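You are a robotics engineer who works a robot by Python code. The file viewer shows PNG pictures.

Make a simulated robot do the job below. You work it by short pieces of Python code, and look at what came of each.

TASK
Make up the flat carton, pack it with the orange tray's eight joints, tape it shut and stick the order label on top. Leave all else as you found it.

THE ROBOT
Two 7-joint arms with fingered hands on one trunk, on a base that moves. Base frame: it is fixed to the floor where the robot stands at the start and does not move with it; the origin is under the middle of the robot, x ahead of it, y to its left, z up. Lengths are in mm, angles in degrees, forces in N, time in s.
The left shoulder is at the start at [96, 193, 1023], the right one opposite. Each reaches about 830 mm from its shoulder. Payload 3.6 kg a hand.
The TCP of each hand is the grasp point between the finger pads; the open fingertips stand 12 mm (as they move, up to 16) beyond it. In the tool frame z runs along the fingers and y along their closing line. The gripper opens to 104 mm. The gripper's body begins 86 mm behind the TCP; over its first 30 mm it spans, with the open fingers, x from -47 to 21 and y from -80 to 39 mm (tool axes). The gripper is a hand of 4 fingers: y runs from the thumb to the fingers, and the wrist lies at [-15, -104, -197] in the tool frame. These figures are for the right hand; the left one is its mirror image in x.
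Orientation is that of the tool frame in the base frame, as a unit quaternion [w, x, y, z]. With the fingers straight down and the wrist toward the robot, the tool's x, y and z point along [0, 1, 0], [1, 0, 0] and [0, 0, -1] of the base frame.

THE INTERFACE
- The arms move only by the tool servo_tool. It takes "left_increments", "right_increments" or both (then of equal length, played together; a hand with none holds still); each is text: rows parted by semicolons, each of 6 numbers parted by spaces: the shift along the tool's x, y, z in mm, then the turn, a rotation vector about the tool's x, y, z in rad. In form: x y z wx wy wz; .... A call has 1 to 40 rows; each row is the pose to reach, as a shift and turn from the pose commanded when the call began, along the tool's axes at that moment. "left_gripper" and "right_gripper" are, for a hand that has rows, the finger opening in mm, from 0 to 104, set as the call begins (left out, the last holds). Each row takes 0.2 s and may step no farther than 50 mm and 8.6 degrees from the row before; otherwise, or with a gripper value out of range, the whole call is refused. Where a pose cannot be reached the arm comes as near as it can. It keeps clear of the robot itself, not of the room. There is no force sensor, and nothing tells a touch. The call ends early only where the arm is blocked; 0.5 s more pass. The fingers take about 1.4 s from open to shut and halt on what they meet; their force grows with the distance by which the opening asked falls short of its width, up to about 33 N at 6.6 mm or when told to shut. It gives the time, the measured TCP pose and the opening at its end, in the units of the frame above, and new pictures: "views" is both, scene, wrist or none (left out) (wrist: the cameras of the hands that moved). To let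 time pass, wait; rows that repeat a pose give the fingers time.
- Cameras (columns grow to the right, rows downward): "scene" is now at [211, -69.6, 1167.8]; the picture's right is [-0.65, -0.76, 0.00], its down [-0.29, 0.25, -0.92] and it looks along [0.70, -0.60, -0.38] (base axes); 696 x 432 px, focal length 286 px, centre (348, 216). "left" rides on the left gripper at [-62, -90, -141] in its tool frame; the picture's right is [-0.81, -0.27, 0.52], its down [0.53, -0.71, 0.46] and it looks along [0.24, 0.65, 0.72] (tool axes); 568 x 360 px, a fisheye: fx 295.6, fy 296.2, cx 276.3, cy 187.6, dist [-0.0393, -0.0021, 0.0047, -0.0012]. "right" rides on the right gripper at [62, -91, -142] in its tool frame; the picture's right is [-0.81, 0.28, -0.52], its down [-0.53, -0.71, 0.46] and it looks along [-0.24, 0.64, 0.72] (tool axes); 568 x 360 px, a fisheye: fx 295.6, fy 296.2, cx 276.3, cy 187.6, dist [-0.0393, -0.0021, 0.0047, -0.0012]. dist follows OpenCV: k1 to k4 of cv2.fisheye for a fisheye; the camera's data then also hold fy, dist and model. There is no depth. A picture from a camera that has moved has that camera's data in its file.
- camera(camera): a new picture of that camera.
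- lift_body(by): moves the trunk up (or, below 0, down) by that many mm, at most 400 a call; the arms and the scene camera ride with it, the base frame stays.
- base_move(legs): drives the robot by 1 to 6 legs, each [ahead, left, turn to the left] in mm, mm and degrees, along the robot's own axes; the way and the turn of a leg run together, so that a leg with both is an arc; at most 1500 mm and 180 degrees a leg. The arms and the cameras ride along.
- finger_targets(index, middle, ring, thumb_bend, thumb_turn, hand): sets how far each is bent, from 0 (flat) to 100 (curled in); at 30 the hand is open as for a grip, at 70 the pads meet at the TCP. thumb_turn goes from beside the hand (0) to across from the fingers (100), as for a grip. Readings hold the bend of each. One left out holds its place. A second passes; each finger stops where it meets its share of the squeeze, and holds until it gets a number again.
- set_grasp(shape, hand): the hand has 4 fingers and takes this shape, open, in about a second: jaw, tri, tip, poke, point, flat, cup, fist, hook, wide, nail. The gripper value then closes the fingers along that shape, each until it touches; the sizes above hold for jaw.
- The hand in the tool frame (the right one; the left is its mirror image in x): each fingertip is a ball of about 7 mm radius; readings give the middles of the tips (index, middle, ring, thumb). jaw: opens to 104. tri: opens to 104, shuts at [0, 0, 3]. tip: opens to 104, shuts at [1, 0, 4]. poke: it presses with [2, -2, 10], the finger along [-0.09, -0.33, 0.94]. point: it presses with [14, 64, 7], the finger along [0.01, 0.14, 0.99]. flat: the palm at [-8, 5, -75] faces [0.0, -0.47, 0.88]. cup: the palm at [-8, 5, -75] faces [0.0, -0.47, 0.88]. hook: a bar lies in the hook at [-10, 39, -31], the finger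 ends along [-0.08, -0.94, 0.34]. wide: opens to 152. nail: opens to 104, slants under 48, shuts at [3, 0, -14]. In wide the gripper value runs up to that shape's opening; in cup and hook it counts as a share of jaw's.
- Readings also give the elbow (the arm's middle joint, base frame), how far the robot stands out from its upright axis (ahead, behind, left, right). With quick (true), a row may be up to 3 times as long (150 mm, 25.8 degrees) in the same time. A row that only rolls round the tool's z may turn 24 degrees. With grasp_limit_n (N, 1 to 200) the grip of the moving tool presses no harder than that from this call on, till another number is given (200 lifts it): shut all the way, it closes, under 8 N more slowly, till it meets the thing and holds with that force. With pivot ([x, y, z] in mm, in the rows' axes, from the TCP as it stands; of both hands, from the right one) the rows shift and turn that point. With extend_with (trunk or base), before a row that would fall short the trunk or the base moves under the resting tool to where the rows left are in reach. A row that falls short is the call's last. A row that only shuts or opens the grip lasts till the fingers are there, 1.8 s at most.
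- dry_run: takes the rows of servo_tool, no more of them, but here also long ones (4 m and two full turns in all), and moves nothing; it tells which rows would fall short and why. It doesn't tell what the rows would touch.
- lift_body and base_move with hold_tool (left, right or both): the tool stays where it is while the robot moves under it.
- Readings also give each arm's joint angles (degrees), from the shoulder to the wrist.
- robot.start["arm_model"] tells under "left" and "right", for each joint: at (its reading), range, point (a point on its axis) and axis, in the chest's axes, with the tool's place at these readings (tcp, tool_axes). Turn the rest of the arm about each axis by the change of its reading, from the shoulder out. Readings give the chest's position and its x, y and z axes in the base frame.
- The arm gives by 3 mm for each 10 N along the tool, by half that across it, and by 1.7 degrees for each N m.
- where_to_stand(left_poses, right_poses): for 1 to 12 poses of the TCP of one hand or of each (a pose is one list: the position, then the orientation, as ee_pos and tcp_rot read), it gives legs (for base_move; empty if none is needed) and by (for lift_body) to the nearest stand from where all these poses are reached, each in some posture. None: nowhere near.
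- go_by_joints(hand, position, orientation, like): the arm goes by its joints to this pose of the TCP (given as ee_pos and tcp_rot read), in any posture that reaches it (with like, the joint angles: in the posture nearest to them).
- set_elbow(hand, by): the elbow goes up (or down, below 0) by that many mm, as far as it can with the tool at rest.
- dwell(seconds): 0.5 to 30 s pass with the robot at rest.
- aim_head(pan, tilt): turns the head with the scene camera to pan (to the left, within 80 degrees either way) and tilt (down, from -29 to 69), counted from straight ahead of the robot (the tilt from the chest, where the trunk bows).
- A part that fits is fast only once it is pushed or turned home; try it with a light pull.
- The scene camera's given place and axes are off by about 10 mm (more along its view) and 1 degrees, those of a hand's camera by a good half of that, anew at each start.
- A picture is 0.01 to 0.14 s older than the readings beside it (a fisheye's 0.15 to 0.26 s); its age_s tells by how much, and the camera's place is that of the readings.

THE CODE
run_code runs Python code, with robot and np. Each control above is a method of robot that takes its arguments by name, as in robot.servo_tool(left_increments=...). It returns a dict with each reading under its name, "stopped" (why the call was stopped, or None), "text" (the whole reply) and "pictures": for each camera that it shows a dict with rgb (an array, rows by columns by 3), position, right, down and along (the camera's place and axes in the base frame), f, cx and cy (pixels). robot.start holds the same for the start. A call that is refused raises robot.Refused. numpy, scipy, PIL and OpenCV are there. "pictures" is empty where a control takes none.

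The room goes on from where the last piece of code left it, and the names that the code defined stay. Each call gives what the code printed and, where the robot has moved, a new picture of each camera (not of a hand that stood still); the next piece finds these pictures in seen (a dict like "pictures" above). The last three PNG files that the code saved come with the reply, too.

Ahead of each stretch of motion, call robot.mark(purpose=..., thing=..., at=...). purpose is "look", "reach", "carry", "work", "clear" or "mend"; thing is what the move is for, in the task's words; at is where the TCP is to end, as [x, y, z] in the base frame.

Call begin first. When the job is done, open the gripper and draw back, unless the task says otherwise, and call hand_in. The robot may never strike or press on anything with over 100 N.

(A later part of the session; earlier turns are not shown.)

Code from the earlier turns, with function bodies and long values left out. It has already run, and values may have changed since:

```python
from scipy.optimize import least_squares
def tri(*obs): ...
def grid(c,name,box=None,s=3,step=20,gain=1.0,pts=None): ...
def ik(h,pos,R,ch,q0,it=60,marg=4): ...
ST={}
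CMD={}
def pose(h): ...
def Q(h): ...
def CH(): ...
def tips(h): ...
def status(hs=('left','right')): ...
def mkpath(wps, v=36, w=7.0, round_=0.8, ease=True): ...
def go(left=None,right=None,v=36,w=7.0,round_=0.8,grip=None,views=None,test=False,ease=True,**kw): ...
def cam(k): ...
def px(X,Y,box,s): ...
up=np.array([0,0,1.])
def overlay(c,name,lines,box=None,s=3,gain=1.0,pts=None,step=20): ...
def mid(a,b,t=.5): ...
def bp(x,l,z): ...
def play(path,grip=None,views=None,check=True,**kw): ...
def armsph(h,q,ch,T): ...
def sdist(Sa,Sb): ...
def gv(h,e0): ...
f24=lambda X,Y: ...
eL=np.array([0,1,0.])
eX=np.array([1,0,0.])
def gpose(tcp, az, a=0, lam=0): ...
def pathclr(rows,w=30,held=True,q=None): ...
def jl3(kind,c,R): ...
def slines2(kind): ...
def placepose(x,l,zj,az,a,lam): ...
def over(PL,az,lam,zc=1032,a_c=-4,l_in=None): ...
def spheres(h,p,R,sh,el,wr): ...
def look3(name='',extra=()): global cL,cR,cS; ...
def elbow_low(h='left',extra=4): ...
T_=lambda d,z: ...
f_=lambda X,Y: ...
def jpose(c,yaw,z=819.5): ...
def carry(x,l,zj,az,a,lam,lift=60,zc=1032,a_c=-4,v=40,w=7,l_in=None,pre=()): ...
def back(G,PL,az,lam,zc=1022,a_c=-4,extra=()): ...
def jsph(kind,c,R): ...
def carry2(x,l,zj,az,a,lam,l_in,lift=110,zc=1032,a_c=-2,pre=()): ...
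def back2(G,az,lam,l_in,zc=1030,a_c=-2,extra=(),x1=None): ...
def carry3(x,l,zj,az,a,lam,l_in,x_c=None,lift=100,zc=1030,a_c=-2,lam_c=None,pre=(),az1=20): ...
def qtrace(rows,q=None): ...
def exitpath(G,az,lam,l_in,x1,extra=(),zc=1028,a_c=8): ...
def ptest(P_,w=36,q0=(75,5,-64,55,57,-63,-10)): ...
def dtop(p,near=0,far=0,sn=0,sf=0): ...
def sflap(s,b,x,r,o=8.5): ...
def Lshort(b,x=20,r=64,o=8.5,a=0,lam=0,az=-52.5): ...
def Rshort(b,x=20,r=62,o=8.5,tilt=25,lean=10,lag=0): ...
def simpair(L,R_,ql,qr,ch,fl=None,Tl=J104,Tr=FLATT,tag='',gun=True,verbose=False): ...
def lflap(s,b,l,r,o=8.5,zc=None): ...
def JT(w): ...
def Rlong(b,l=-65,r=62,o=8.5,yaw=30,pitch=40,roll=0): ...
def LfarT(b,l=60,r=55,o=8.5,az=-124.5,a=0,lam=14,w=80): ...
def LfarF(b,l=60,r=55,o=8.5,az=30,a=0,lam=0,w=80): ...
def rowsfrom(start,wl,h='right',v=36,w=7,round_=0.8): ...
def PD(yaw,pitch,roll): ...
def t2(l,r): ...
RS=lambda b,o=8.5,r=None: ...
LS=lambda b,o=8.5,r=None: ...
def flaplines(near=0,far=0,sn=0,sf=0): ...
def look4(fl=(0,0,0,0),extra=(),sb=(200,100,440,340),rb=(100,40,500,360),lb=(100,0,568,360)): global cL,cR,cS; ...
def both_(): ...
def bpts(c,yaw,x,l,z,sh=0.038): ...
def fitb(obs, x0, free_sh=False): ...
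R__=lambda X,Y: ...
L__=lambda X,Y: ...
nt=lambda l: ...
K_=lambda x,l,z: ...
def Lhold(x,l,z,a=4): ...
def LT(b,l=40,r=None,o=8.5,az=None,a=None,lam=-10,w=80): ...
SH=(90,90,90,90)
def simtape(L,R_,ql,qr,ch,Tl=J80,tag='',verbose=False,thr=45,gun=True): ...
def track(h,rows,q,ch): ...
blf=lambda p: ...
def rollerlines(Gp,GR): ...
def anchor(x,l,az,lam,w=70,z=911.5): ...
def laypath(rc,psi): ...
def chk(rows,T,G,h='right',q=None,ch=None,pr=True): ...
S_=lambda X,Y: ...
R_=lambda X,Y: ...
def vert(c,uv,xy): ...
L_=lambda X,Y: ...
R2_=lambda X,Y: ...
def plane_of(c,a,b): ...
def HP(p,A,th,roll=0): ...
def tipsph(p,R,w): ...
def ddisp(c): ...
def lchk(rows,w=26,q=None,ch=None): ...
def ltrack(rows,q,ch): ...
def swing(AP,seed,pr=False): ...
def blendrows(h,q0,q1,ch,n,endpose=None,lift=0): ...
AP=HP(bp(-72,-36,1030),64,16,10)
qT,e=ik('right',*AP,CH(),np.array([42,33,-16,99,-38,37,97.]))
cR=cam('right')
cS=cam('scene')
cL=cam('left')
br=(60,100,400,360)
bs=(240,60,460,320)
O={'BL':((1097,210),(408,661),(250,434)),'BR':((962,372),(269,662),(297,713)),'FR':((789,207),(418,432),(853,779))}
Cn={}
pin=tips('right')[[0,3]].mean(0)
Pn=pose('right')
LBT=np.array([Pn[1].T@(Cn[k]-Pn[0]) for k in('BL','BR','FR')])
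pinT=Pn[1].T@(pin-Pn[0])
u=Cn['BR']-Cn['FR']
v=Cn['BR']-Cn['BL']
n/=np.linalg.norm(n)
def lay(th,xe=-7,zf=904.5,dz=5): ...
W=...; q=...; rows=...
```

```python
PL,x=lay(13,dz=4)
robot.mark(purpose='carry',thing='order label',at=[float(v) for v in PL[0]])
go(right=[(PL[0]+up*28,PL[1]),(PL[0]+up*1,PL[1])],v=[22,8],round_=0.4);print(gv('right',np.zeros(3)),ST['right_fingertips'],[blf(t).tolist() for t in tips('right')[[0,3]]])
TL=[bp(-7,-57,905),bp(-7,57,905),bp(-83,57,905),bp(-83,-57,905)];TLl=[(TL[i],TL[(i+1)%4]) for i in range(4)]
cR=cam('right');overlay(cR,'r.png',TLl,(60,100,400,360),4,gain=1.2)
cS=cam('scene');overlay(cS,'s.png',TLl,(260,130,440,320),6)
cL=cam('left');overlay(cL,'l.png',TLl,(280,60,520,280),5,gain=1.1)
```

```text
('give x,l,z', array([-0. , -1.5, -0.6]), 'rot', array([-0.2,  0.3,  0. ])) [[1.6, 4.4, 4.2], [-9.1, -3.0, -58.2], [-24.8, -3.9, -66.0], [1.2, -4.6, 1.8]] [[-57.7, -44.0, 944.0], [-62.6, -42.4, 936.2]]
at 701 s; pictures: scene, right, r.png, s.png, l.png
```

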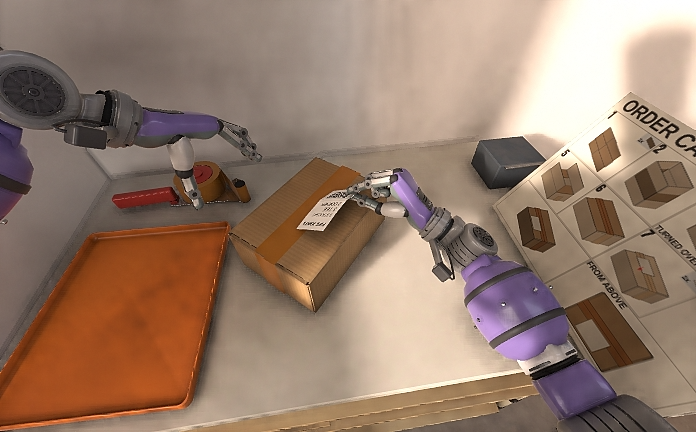

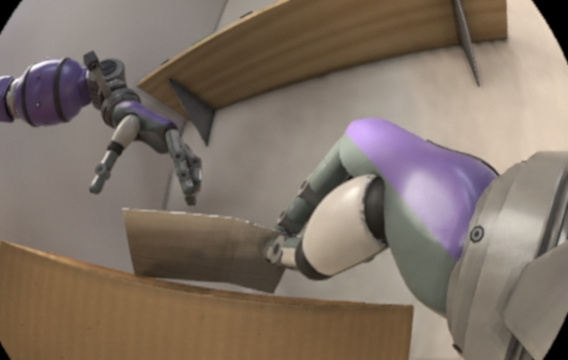

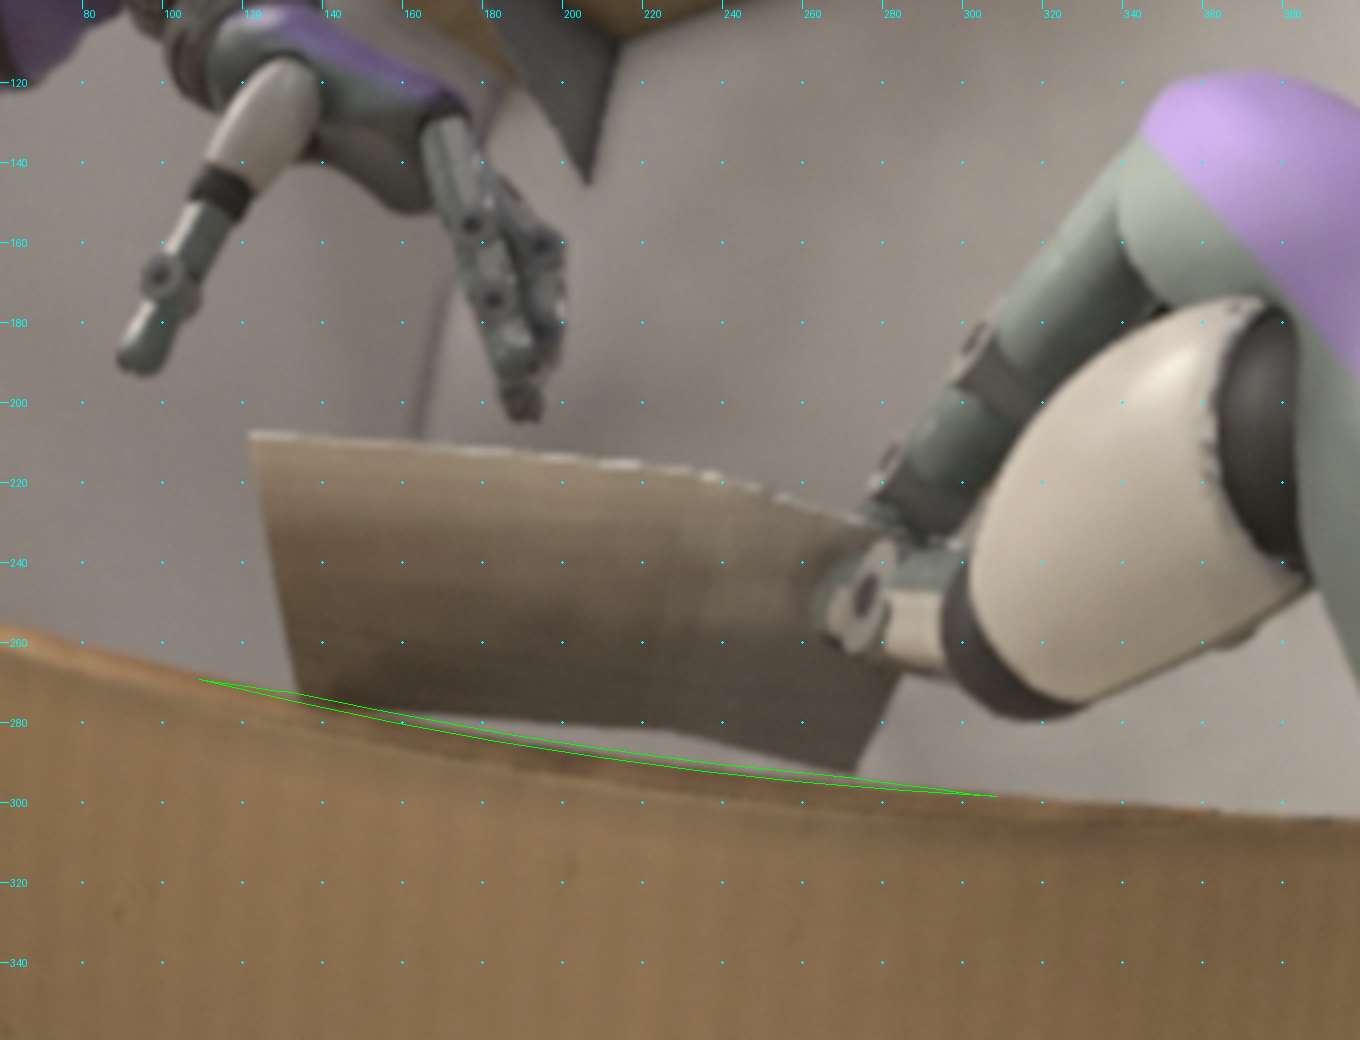

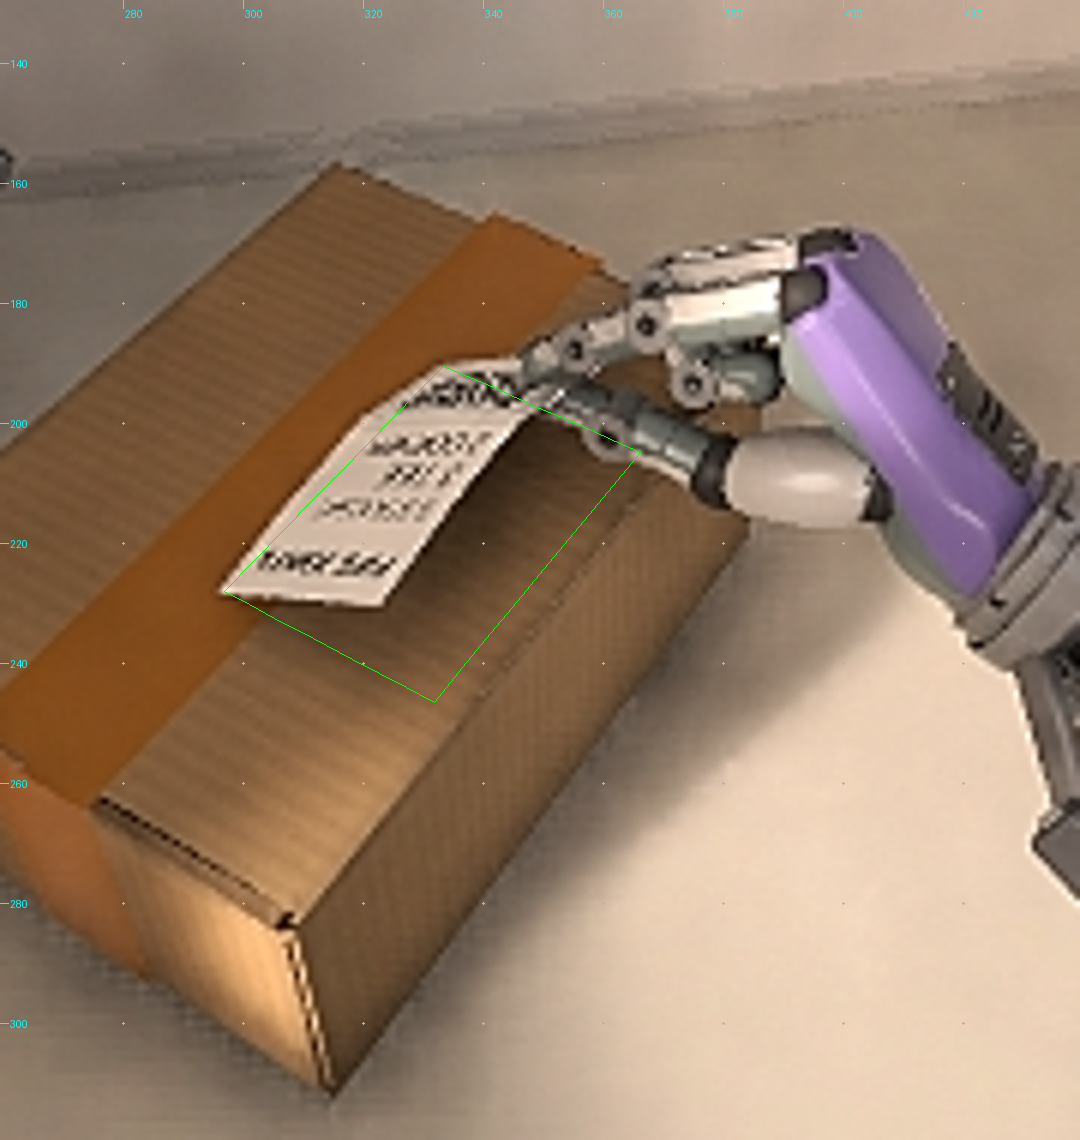

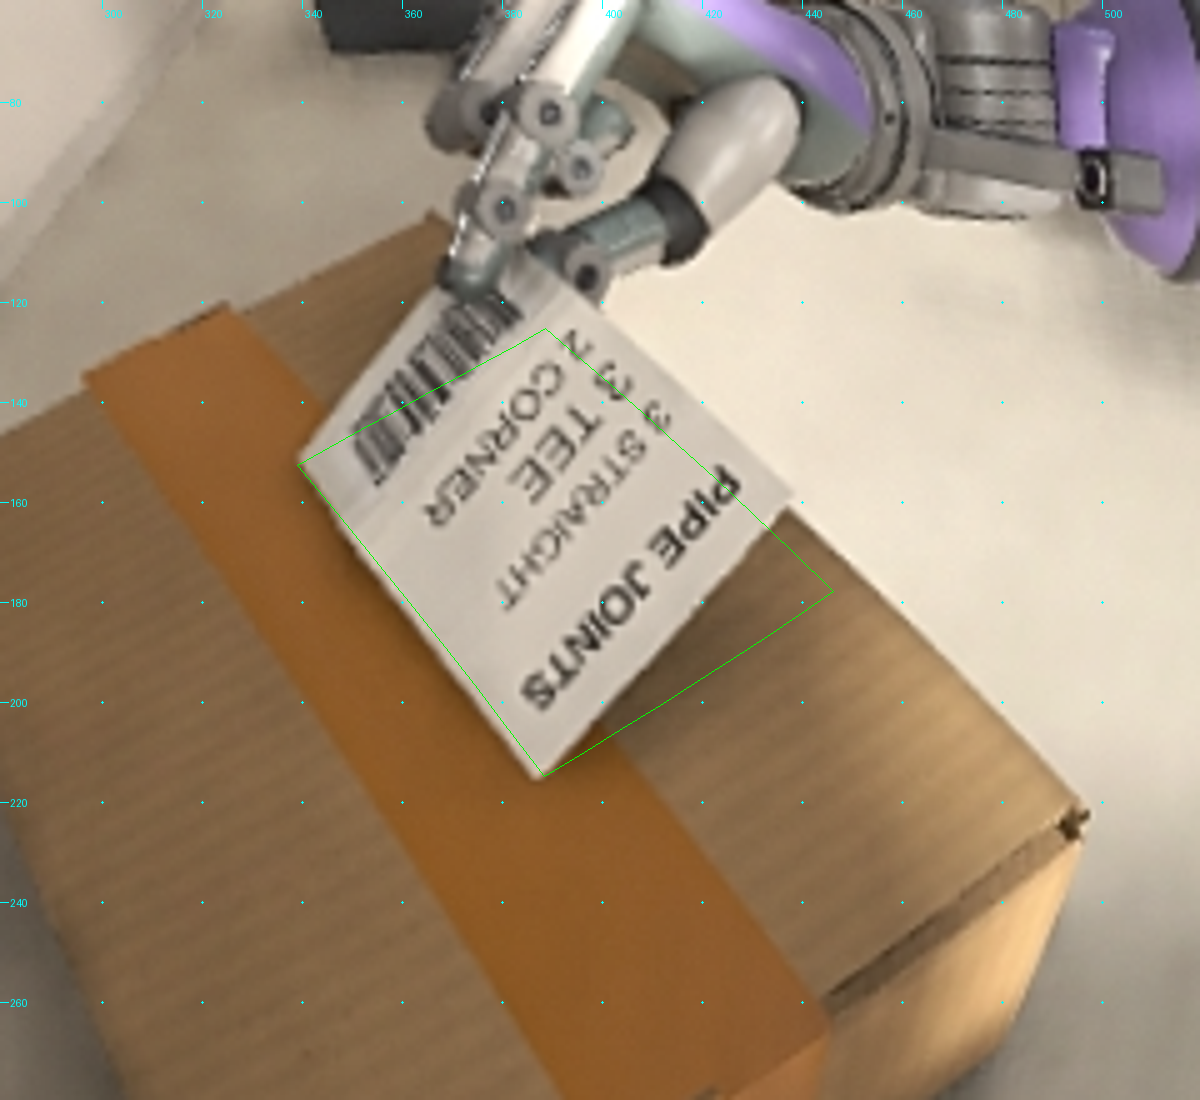

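```python
OUT=(PL[0]-eX*62+up*3,PL[1])
robot.mark(purpose='clear',thing='order label',at=[float(v) for v in OUT[0]])
play({'right':[(PL[0]+up*1.5-eX*1,PL[1]),(PL[0]+up*2-eX*2,PL[1])]},grip={'right':16},grasp_limit_n=200);print(ST['right_fingertips'],gv('right',np.zeros(3)))
cL=cam('left');overlay(cL,'l0.png',TLl,(280,60,520,280),4,gain=1.1)
go(right=[OUT],v=22);print(gv('right',np.zeros(3)),[blf(t).tolist() for t in tips('right')[[0,3]]])
cR=cam('right');overlay(cR,'r.png',TLl,(60,100,400,360),4,gain=1.2)
cL=cam('left');overlay(cL,'l.png',TLl,(280,60,520,280),5,gain=1.1)
```

```text
[[1.6, 7.4, 4.1], [-9.1, -3.0, -58.2], [-25.1, -4.0, -64.6], [-0.4, -9.1, 1.8]] ('give x,l,z', array([-0.6,  0.2, -0.3]), 'rot', array([-0.2,  0.2, -0.1]))
('give x,l,z', array([ 1.3,  1.1, -0.4]), 'rot', array([-0.3,  0.3, -0.2])) [[-115.2, -45.0, 955.4], [-125.6, -37.1, 926.7]]
at 707 s; pictures: scene, right, l0.png, r.png, l.png
```

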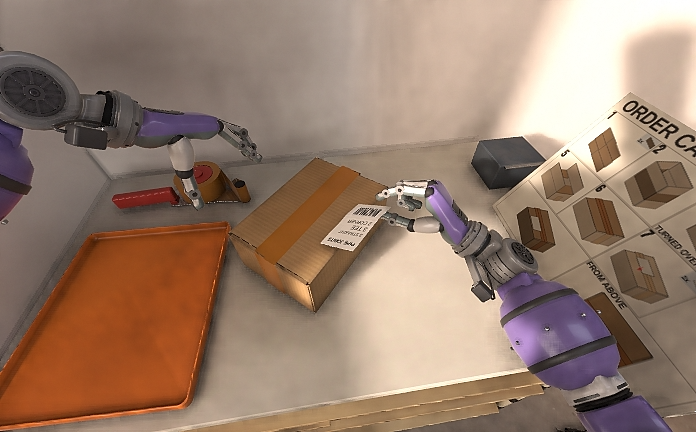

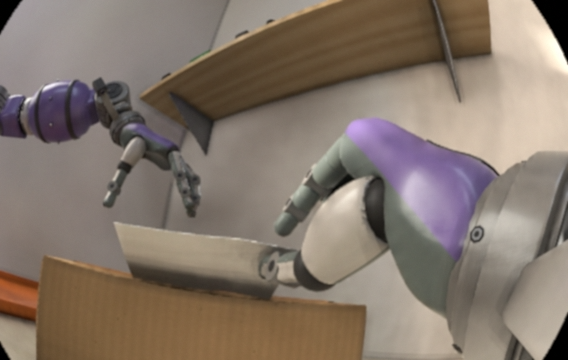

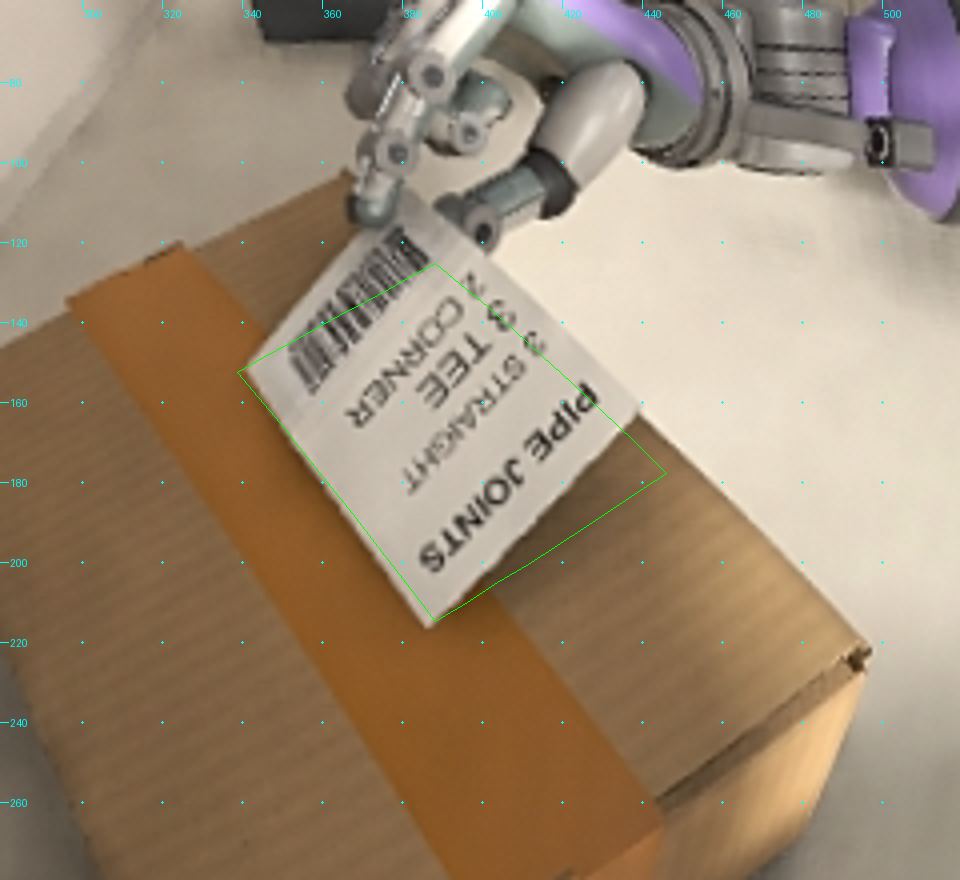

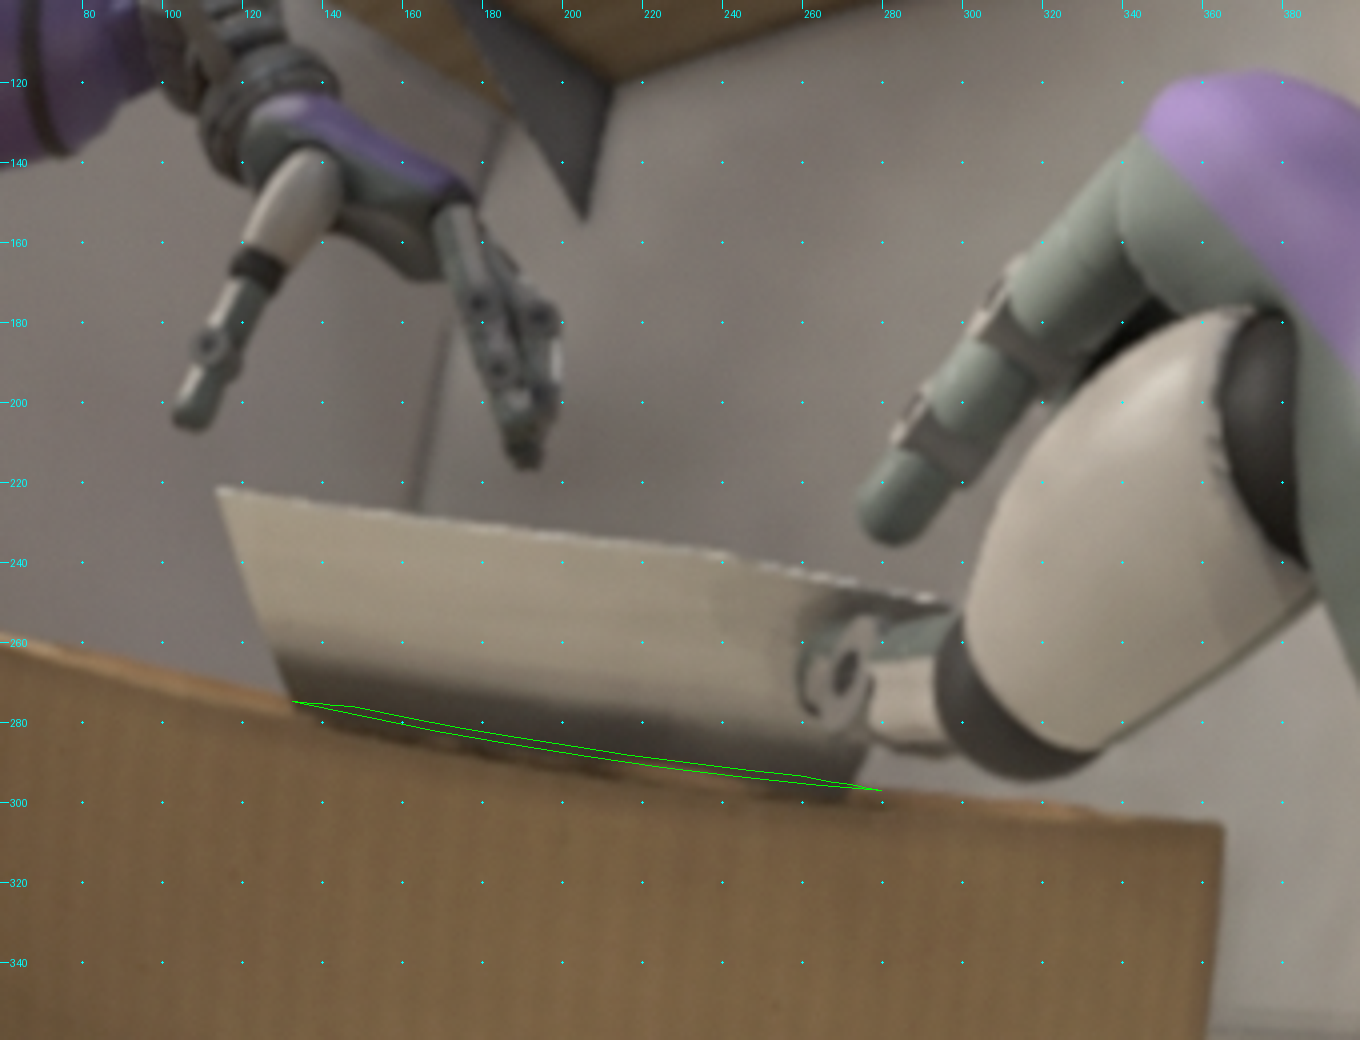

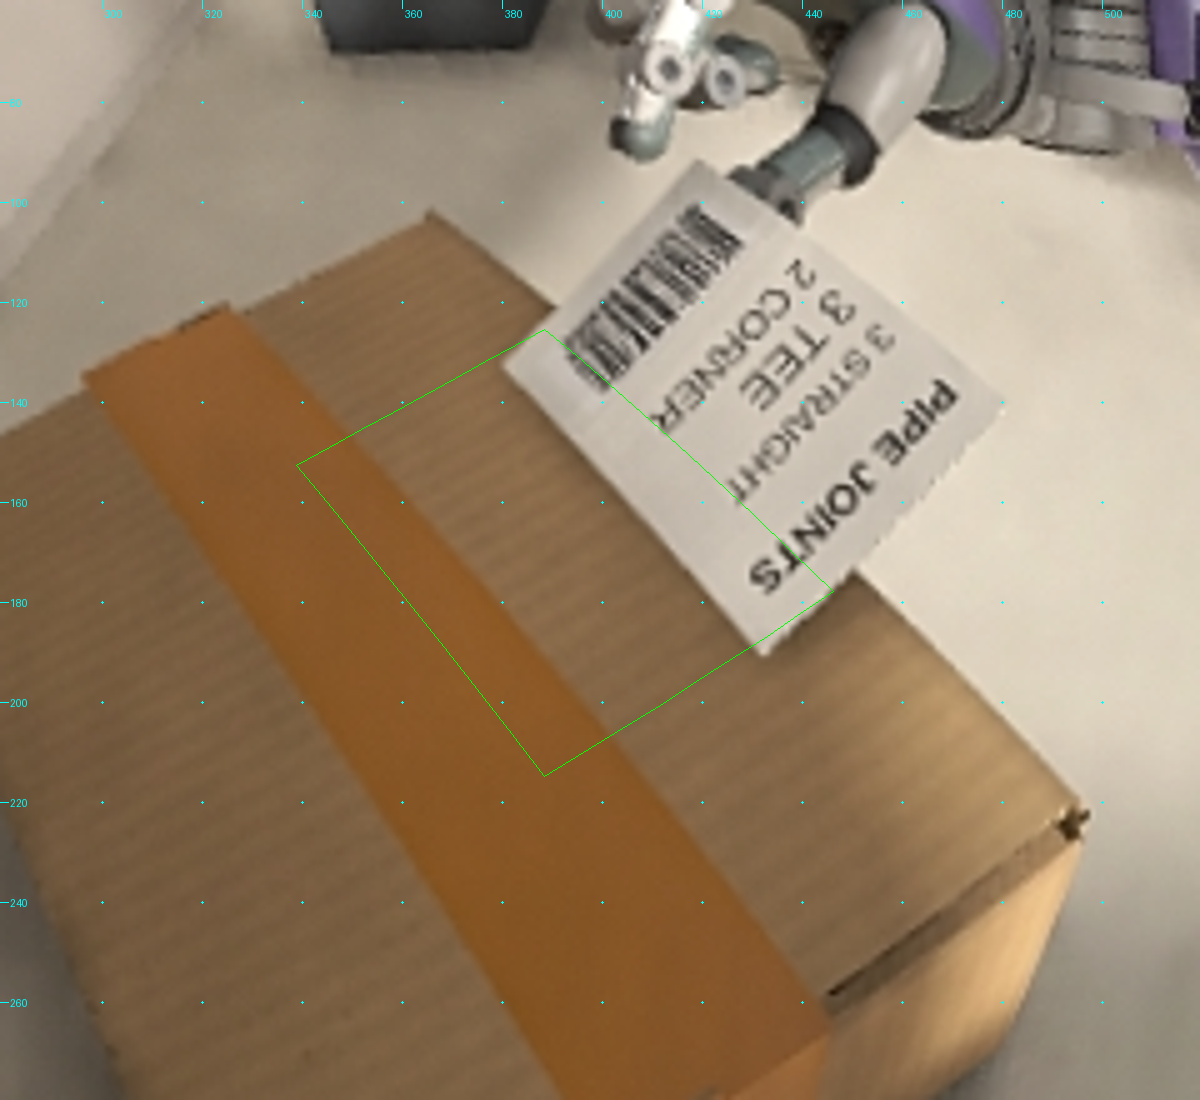

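```python
robot.mark(purpose='mend',thing='order label',at=[float(v) for v in PL[0]])
play({'right':[(OUT[0]+up*2,OUT[1])]*4},grip={'right':0},grasp_limit_n=15);print(ST['right_fingertips'],ST['right_grip_width'])
cR=cam('right');grid(cR,'r.png',(60,100,400,360),4,gain=1.2)
cS=cam('scene');overlay(cS,'s.png',TLl,(260,130,440,320),6)
cL=cam('left');overlay(cL,'l.png',TLl,(280,60,520,280),5,gain=1.1)
```

```text
[[2.4, 0.9, 1.9], [-7.9, -4.5, -50.2], [-25.5, -7.9, -57.6], [1.4, -11.1, 0.7]] 8.3
at 711 s; pictures: scene, right, r.png, s.png, l.png
```

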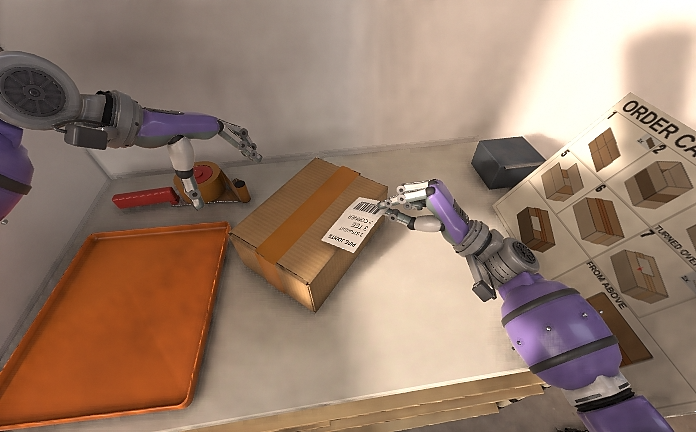

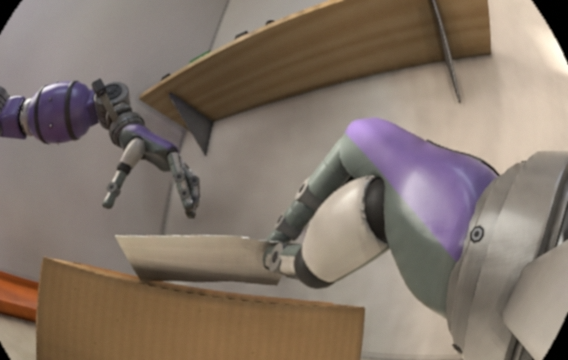

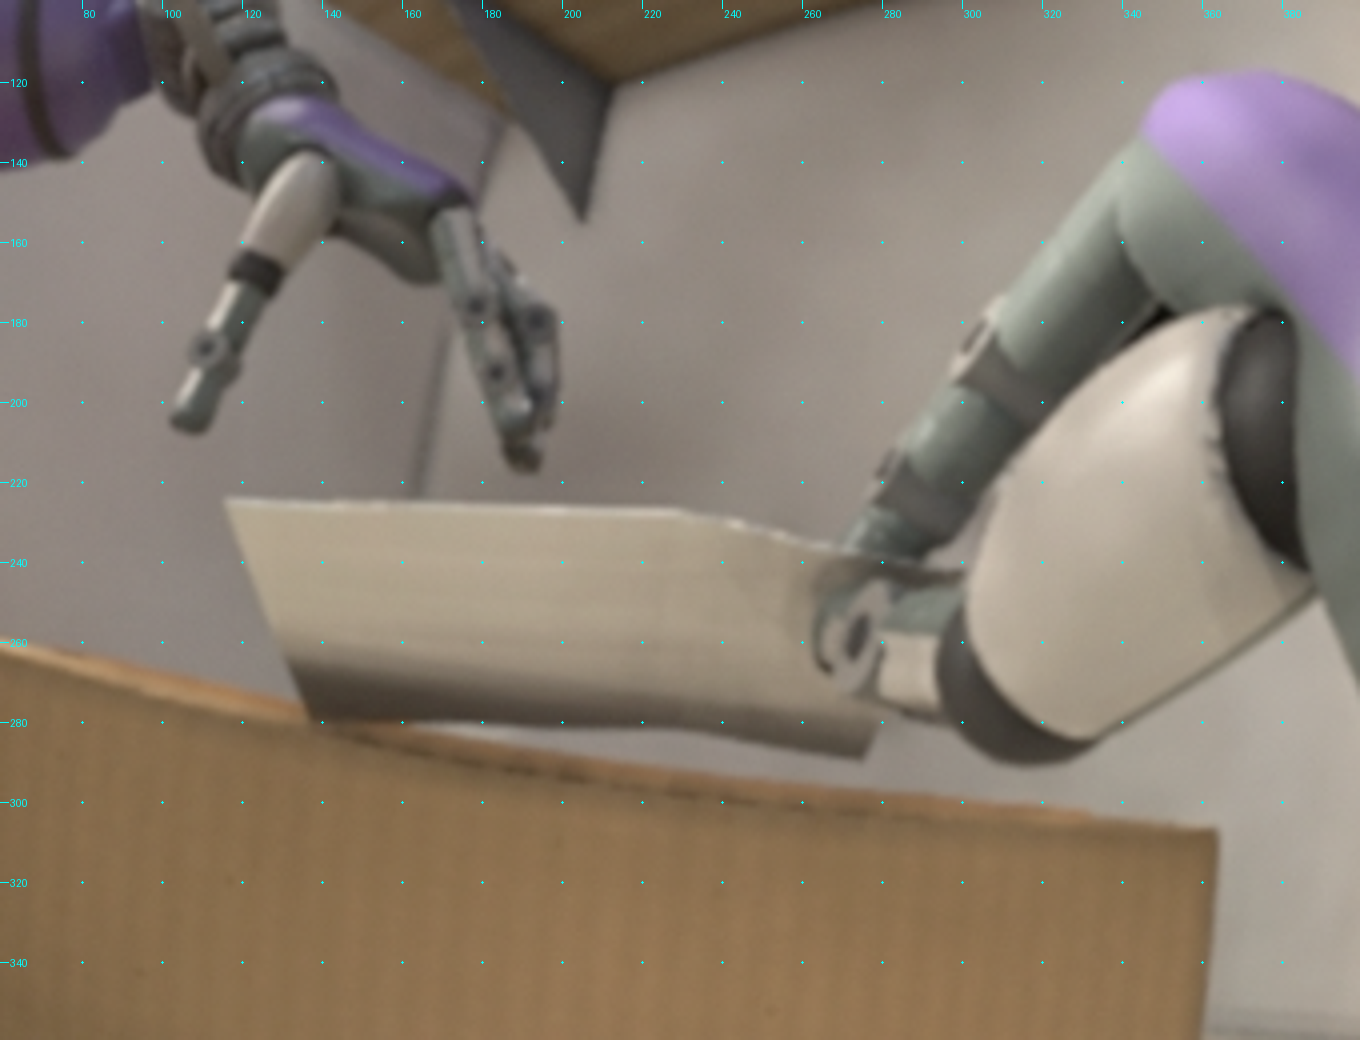

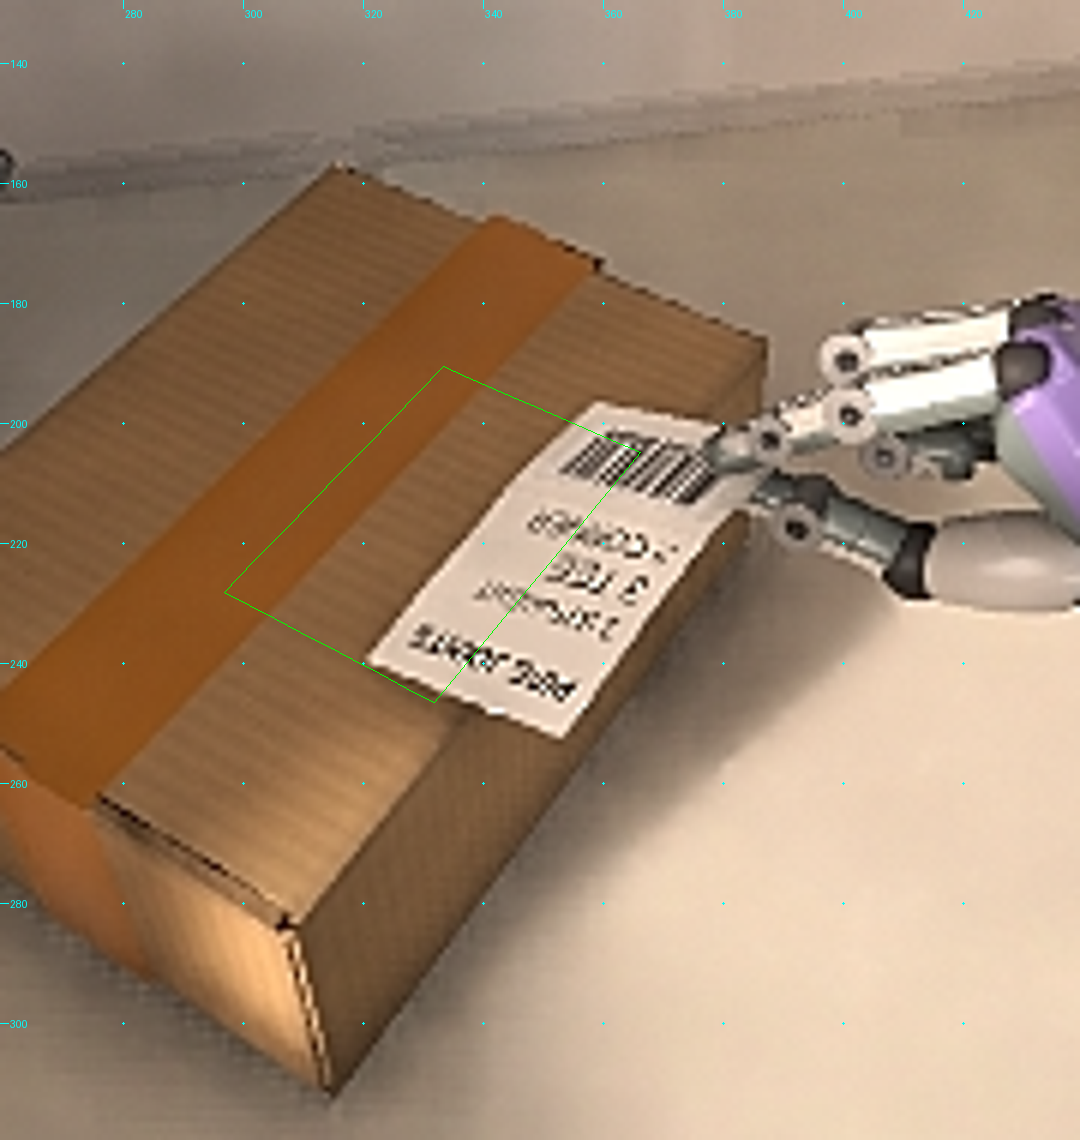

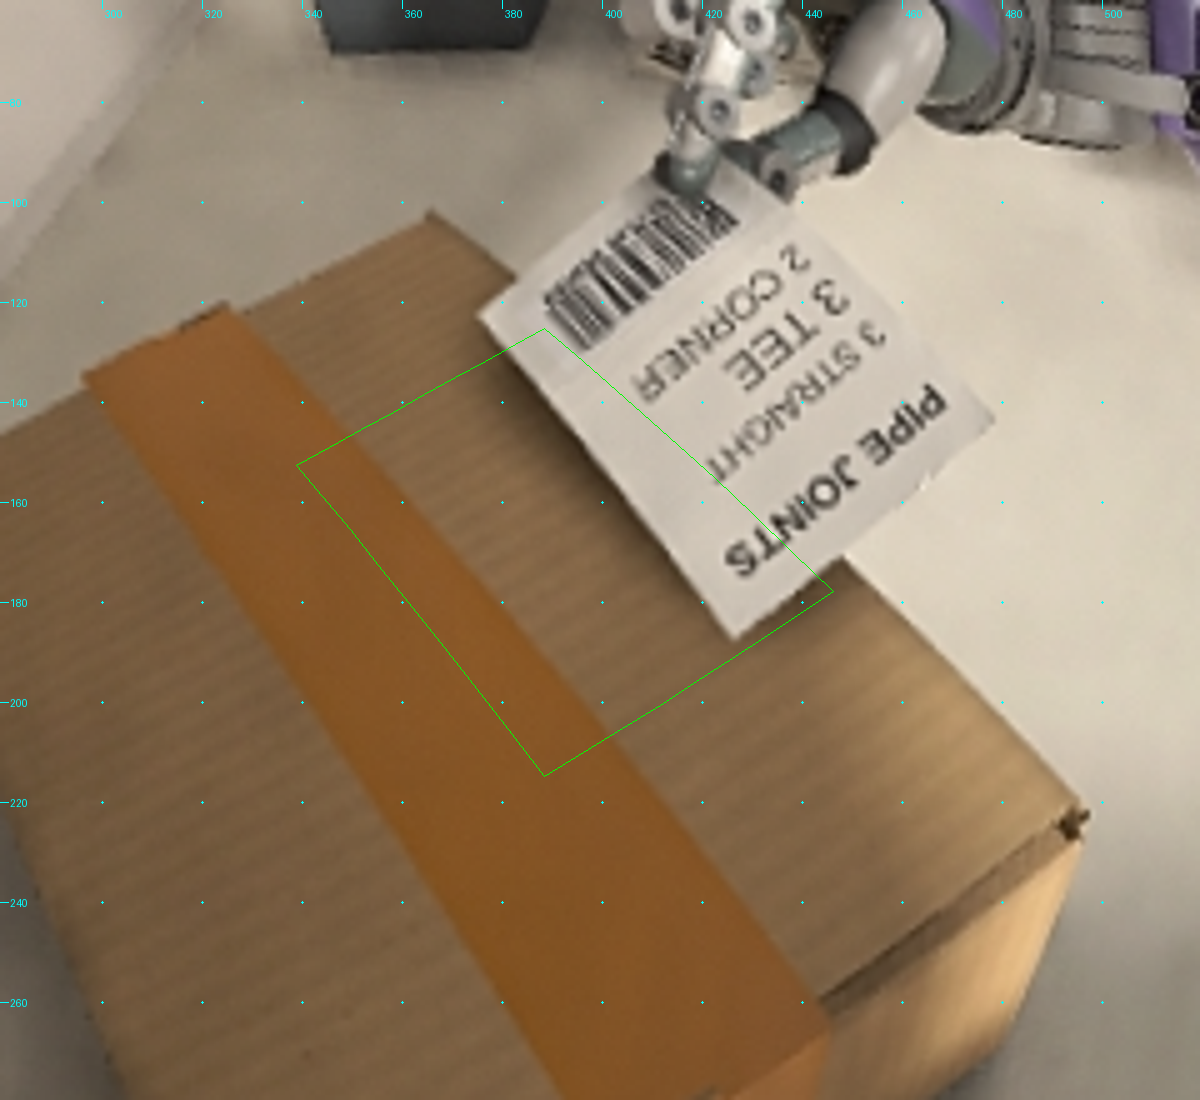

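```python
def lab3(O,bl_,sl,bs,ss,br,sr):
    Cn={}
    for k,(l,s,r) in O.items():
        ob=[(c,*px(*u,b,sc)) for c,u,b,sc in((cL,l,bl_,sl),(cS,s,bs,ss),(cR,r,br,sr)) if u is not None]
        Cn[k],e=tri(*ob);print(k,blf(Cn[k]),e)
    return Cn
bLb=(280,60,520,280);bSb=(260,130,440,320);bRb=(60,100,400,360)
Cn=lab3({'BL':((995,419),(562,738),(224,497)),'BR':((736,640),(365,659),(311,724)),'FR':((478,316),(595,402),(863,760))},bLb,5,bSb,6,bRb,4)
Pn=pose('right');pin=tips('right')[[0,3]].mean(0);LBT=np.array([Pn[1].T@(Cn[k]-Pn[0]) for k in('BL','BR','FR')]);pinT=Pn[1].T@(pin-Pn[0]);print(blf(pin),np.round(LBT),pinT)
THUMB=np.array(ST['right_fingertips'][3])
for th in(13,16,19):
    PL2,x=lay(th,xe=-5,dz=3);print(th,np.round(x,1),'pin',blf(PL2[0]+PL2[1]@pinT),'thumb',blf(PL2[0]+PL2[1]@THUMB),[blf(PL2[0]+PL2[1]@c).tolist() for c in LBT])
    rows=rowsfrom(CMD['right'],[(PL2[0]+up*10,PL2[1]),PL2],v=[24,8]);q,W=ltrack(rows,Q('right'),CH());print('   ',np.round(q),W)
# thumb's end joint, from the scene and left pictures
ip,e=tri((cL,*px(779,181,bLb,5)),(cS,*px(793,527,bSb,6)),(cR,*px(856,636,bRb,4)));IPT=Pn[1].T@(ip-Pn[0]);print('IP',IPT,e)
mp,e=tri((cL,*px(855,135,bLb,5)),(cS,*px(915,560,bSb,6)));MPT=Pn[1].T@(mp-Pn[0]);print('MP',MPT,e)
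```

```text
BL [-128.3   63.7  934.4] [2.8, 2.4, 2.7]
BR [-57.8  55.2 904.4] [1.7, 0.8, 2.2]
FR [-65.2 -59.7 915.2] [1.9, 1.0, 2.0]
[-125.9  -38.6  941. ] [[ 95. -41.  26.]
 [ 65. -45.  97.]
 [-36.  -4.  59.]] [ 1.9 -5.1  1.3]
13 [66.2 24.7] pin [-66.4 -42.4 932.5] thumb [-68.9 -41.1 927.1] [[-75.4, 59.7, 932.9], [-5.0, 57.8, 901.5], [-5.0, -57.8, 904.5]]
    [ 38.  20. -11.  84. -40.  46.  96.] {'m': (43, 4), 'card': (58, 0), 'box': (35, 5), 'tab': (23, 5), 'q6': (45, 3)}
16 [66.4 25.8] pin [-64.8 -42.3 935.8] thumb [-67.5 -41.  930.6] [[-73.5, 59.8, 936.8], [-5.0, 57.8, 901.5], [-5.0, -57.8, 904.5]]
    [ 38.  23. -13.  87. -42.  41. 100.] {'m': (46, 4), 'card': (58, 0), 'box': (37, 5), 'tab': (29, 0), 'q6': (40, 3)}
19 [66.7 26.9] pin [-62.9 -42.2 939.1] thumb [-65.9 -40.9 934. ] [[-71.5, 59.9, 940.5], [-5.0, 57.8, 901.5], [-5.0, -57.8, 904.5]]
    [ 39.  26. -16.  90. -44.  37. 105.] {'m': (47, 0), 'card': (53, 3), 'box': (39, 5), 'tab': (30, 0), 'q6': (36, 3)}
IP [  7.6 -21.9 -15.3] [1.2, 0.9, 0.8]
MP [  8.3 -30.9 -48.3] [1.1, 1.1]
at 711 s; pictures: none, as the robot has not moved
```

```python
PL2,x=lay(14,xe=-5.5,dz=3);PL2=(PL2[0]-up*1.0,PL2[1])
LT0=np.array(ST['left_fingertips']);print(LT0)
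def lpress(x,l,z,az=-48,a=8,lam=-10,k=0):
    R=gpose((0,0,0),az,a,lam)[1];return bp(x,l,z)-R@LT0[k]-np.array([-1,0.3,2.]),R
LP=lpress(-16,22,910.5);print([blf(LP[0]+LP[1]@t).tolist() for t in LT0])
Lh=(LP[0]+up*30,LP[1])
path=mkpath({'right':[(CMD['right'][0]+up*9+eX*8,CMD['right'][1]),(PL2[0]+up*11,PL2[1]),PL2],'left':[mid(CMD['left'],Lh,.2),mid(CMD['left'],Lh,.75),Lh]},v=[10,22,12],w=5,round_=0.4)
ql,qr=simtape(path['left']+[LP],path['right'],Q('left'),Q('right'),CH(),Tl=JT(104),thr=60,gun=False);print(len(path['left']),sdist(armsph('left',ql,CH(),JT(104)),tipsph(*PL2,16)))
robot.mark(purpose='carry',thing='order label',at=[float(v) for v in PL2[0]])
play(path);both_()
cR=cam('right');overlay(cR,'r.png',TLl,bRb,4,gain=1.2)
cS=cam('scene');overlay(cS,'s.png',TLl,bSb,6)
cL=cam('left');overlay(cL,'l.png',TLl,None,2.4,gain=1.1)
```

```text
[[ -6.   57.5   3.3]
 [ 11.   58.9   3.5]
 [ 26.6  59.5   1. ]
 [ -0.9 -59.3   1.2]]
[[-15.5, 21.1, 908.5], [1.1, 18.3, 911.1], [15.9, 16.1, 916.1], [-3.9, 135.9, 927.4]]
 {'mL': (32, 9, ''), 'mR': (44, 8, ''), 'lfing': (-7, 10, 'fing'), 'rcard': (56, 0, 'fore'), 'rtable': (27, 8, 'fore'), 'rbox': (41, 9, 'palm'), 'rfing': (-8, 5, 'fing')} 
    L [ 94.  35. -74. 111.  54. -76.  22.] [ 427.  287. 1092.] R [ 37.  21. -12.  85. -41.  44.  97.] [ 257. -364.  904.]
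10 (61, 'fing', 'fing')
left ('give x,l,z', array([-0.8, -0.6,  3.6]), 'rot', array([-0.4, -0.2,  0.1])) [[-16.0, 20.0, 942.0], [0.0, 18.0, 945.0], [15.0, 16.0, 950.0], [-5.0, 135.0, 961.0]] [ 97.  35. -71. 113.  57. -80.  22.]
right ('give x,l,z', array([-0. ,  1.1, -0.2]), 'rot', array([-0.2, -0.2, -0.2])) [[-64.0, -42.0, 936.0], [-118.0, -70.0, 946.0], [-123.0, -86.0, 938.0], [-67.0, -41.0, 927.0]] [ 37.  22. -12.  85. -40.  44.  97.]
at 717 s; pictures: scene, right, left, r.png, s.png, l.png
```

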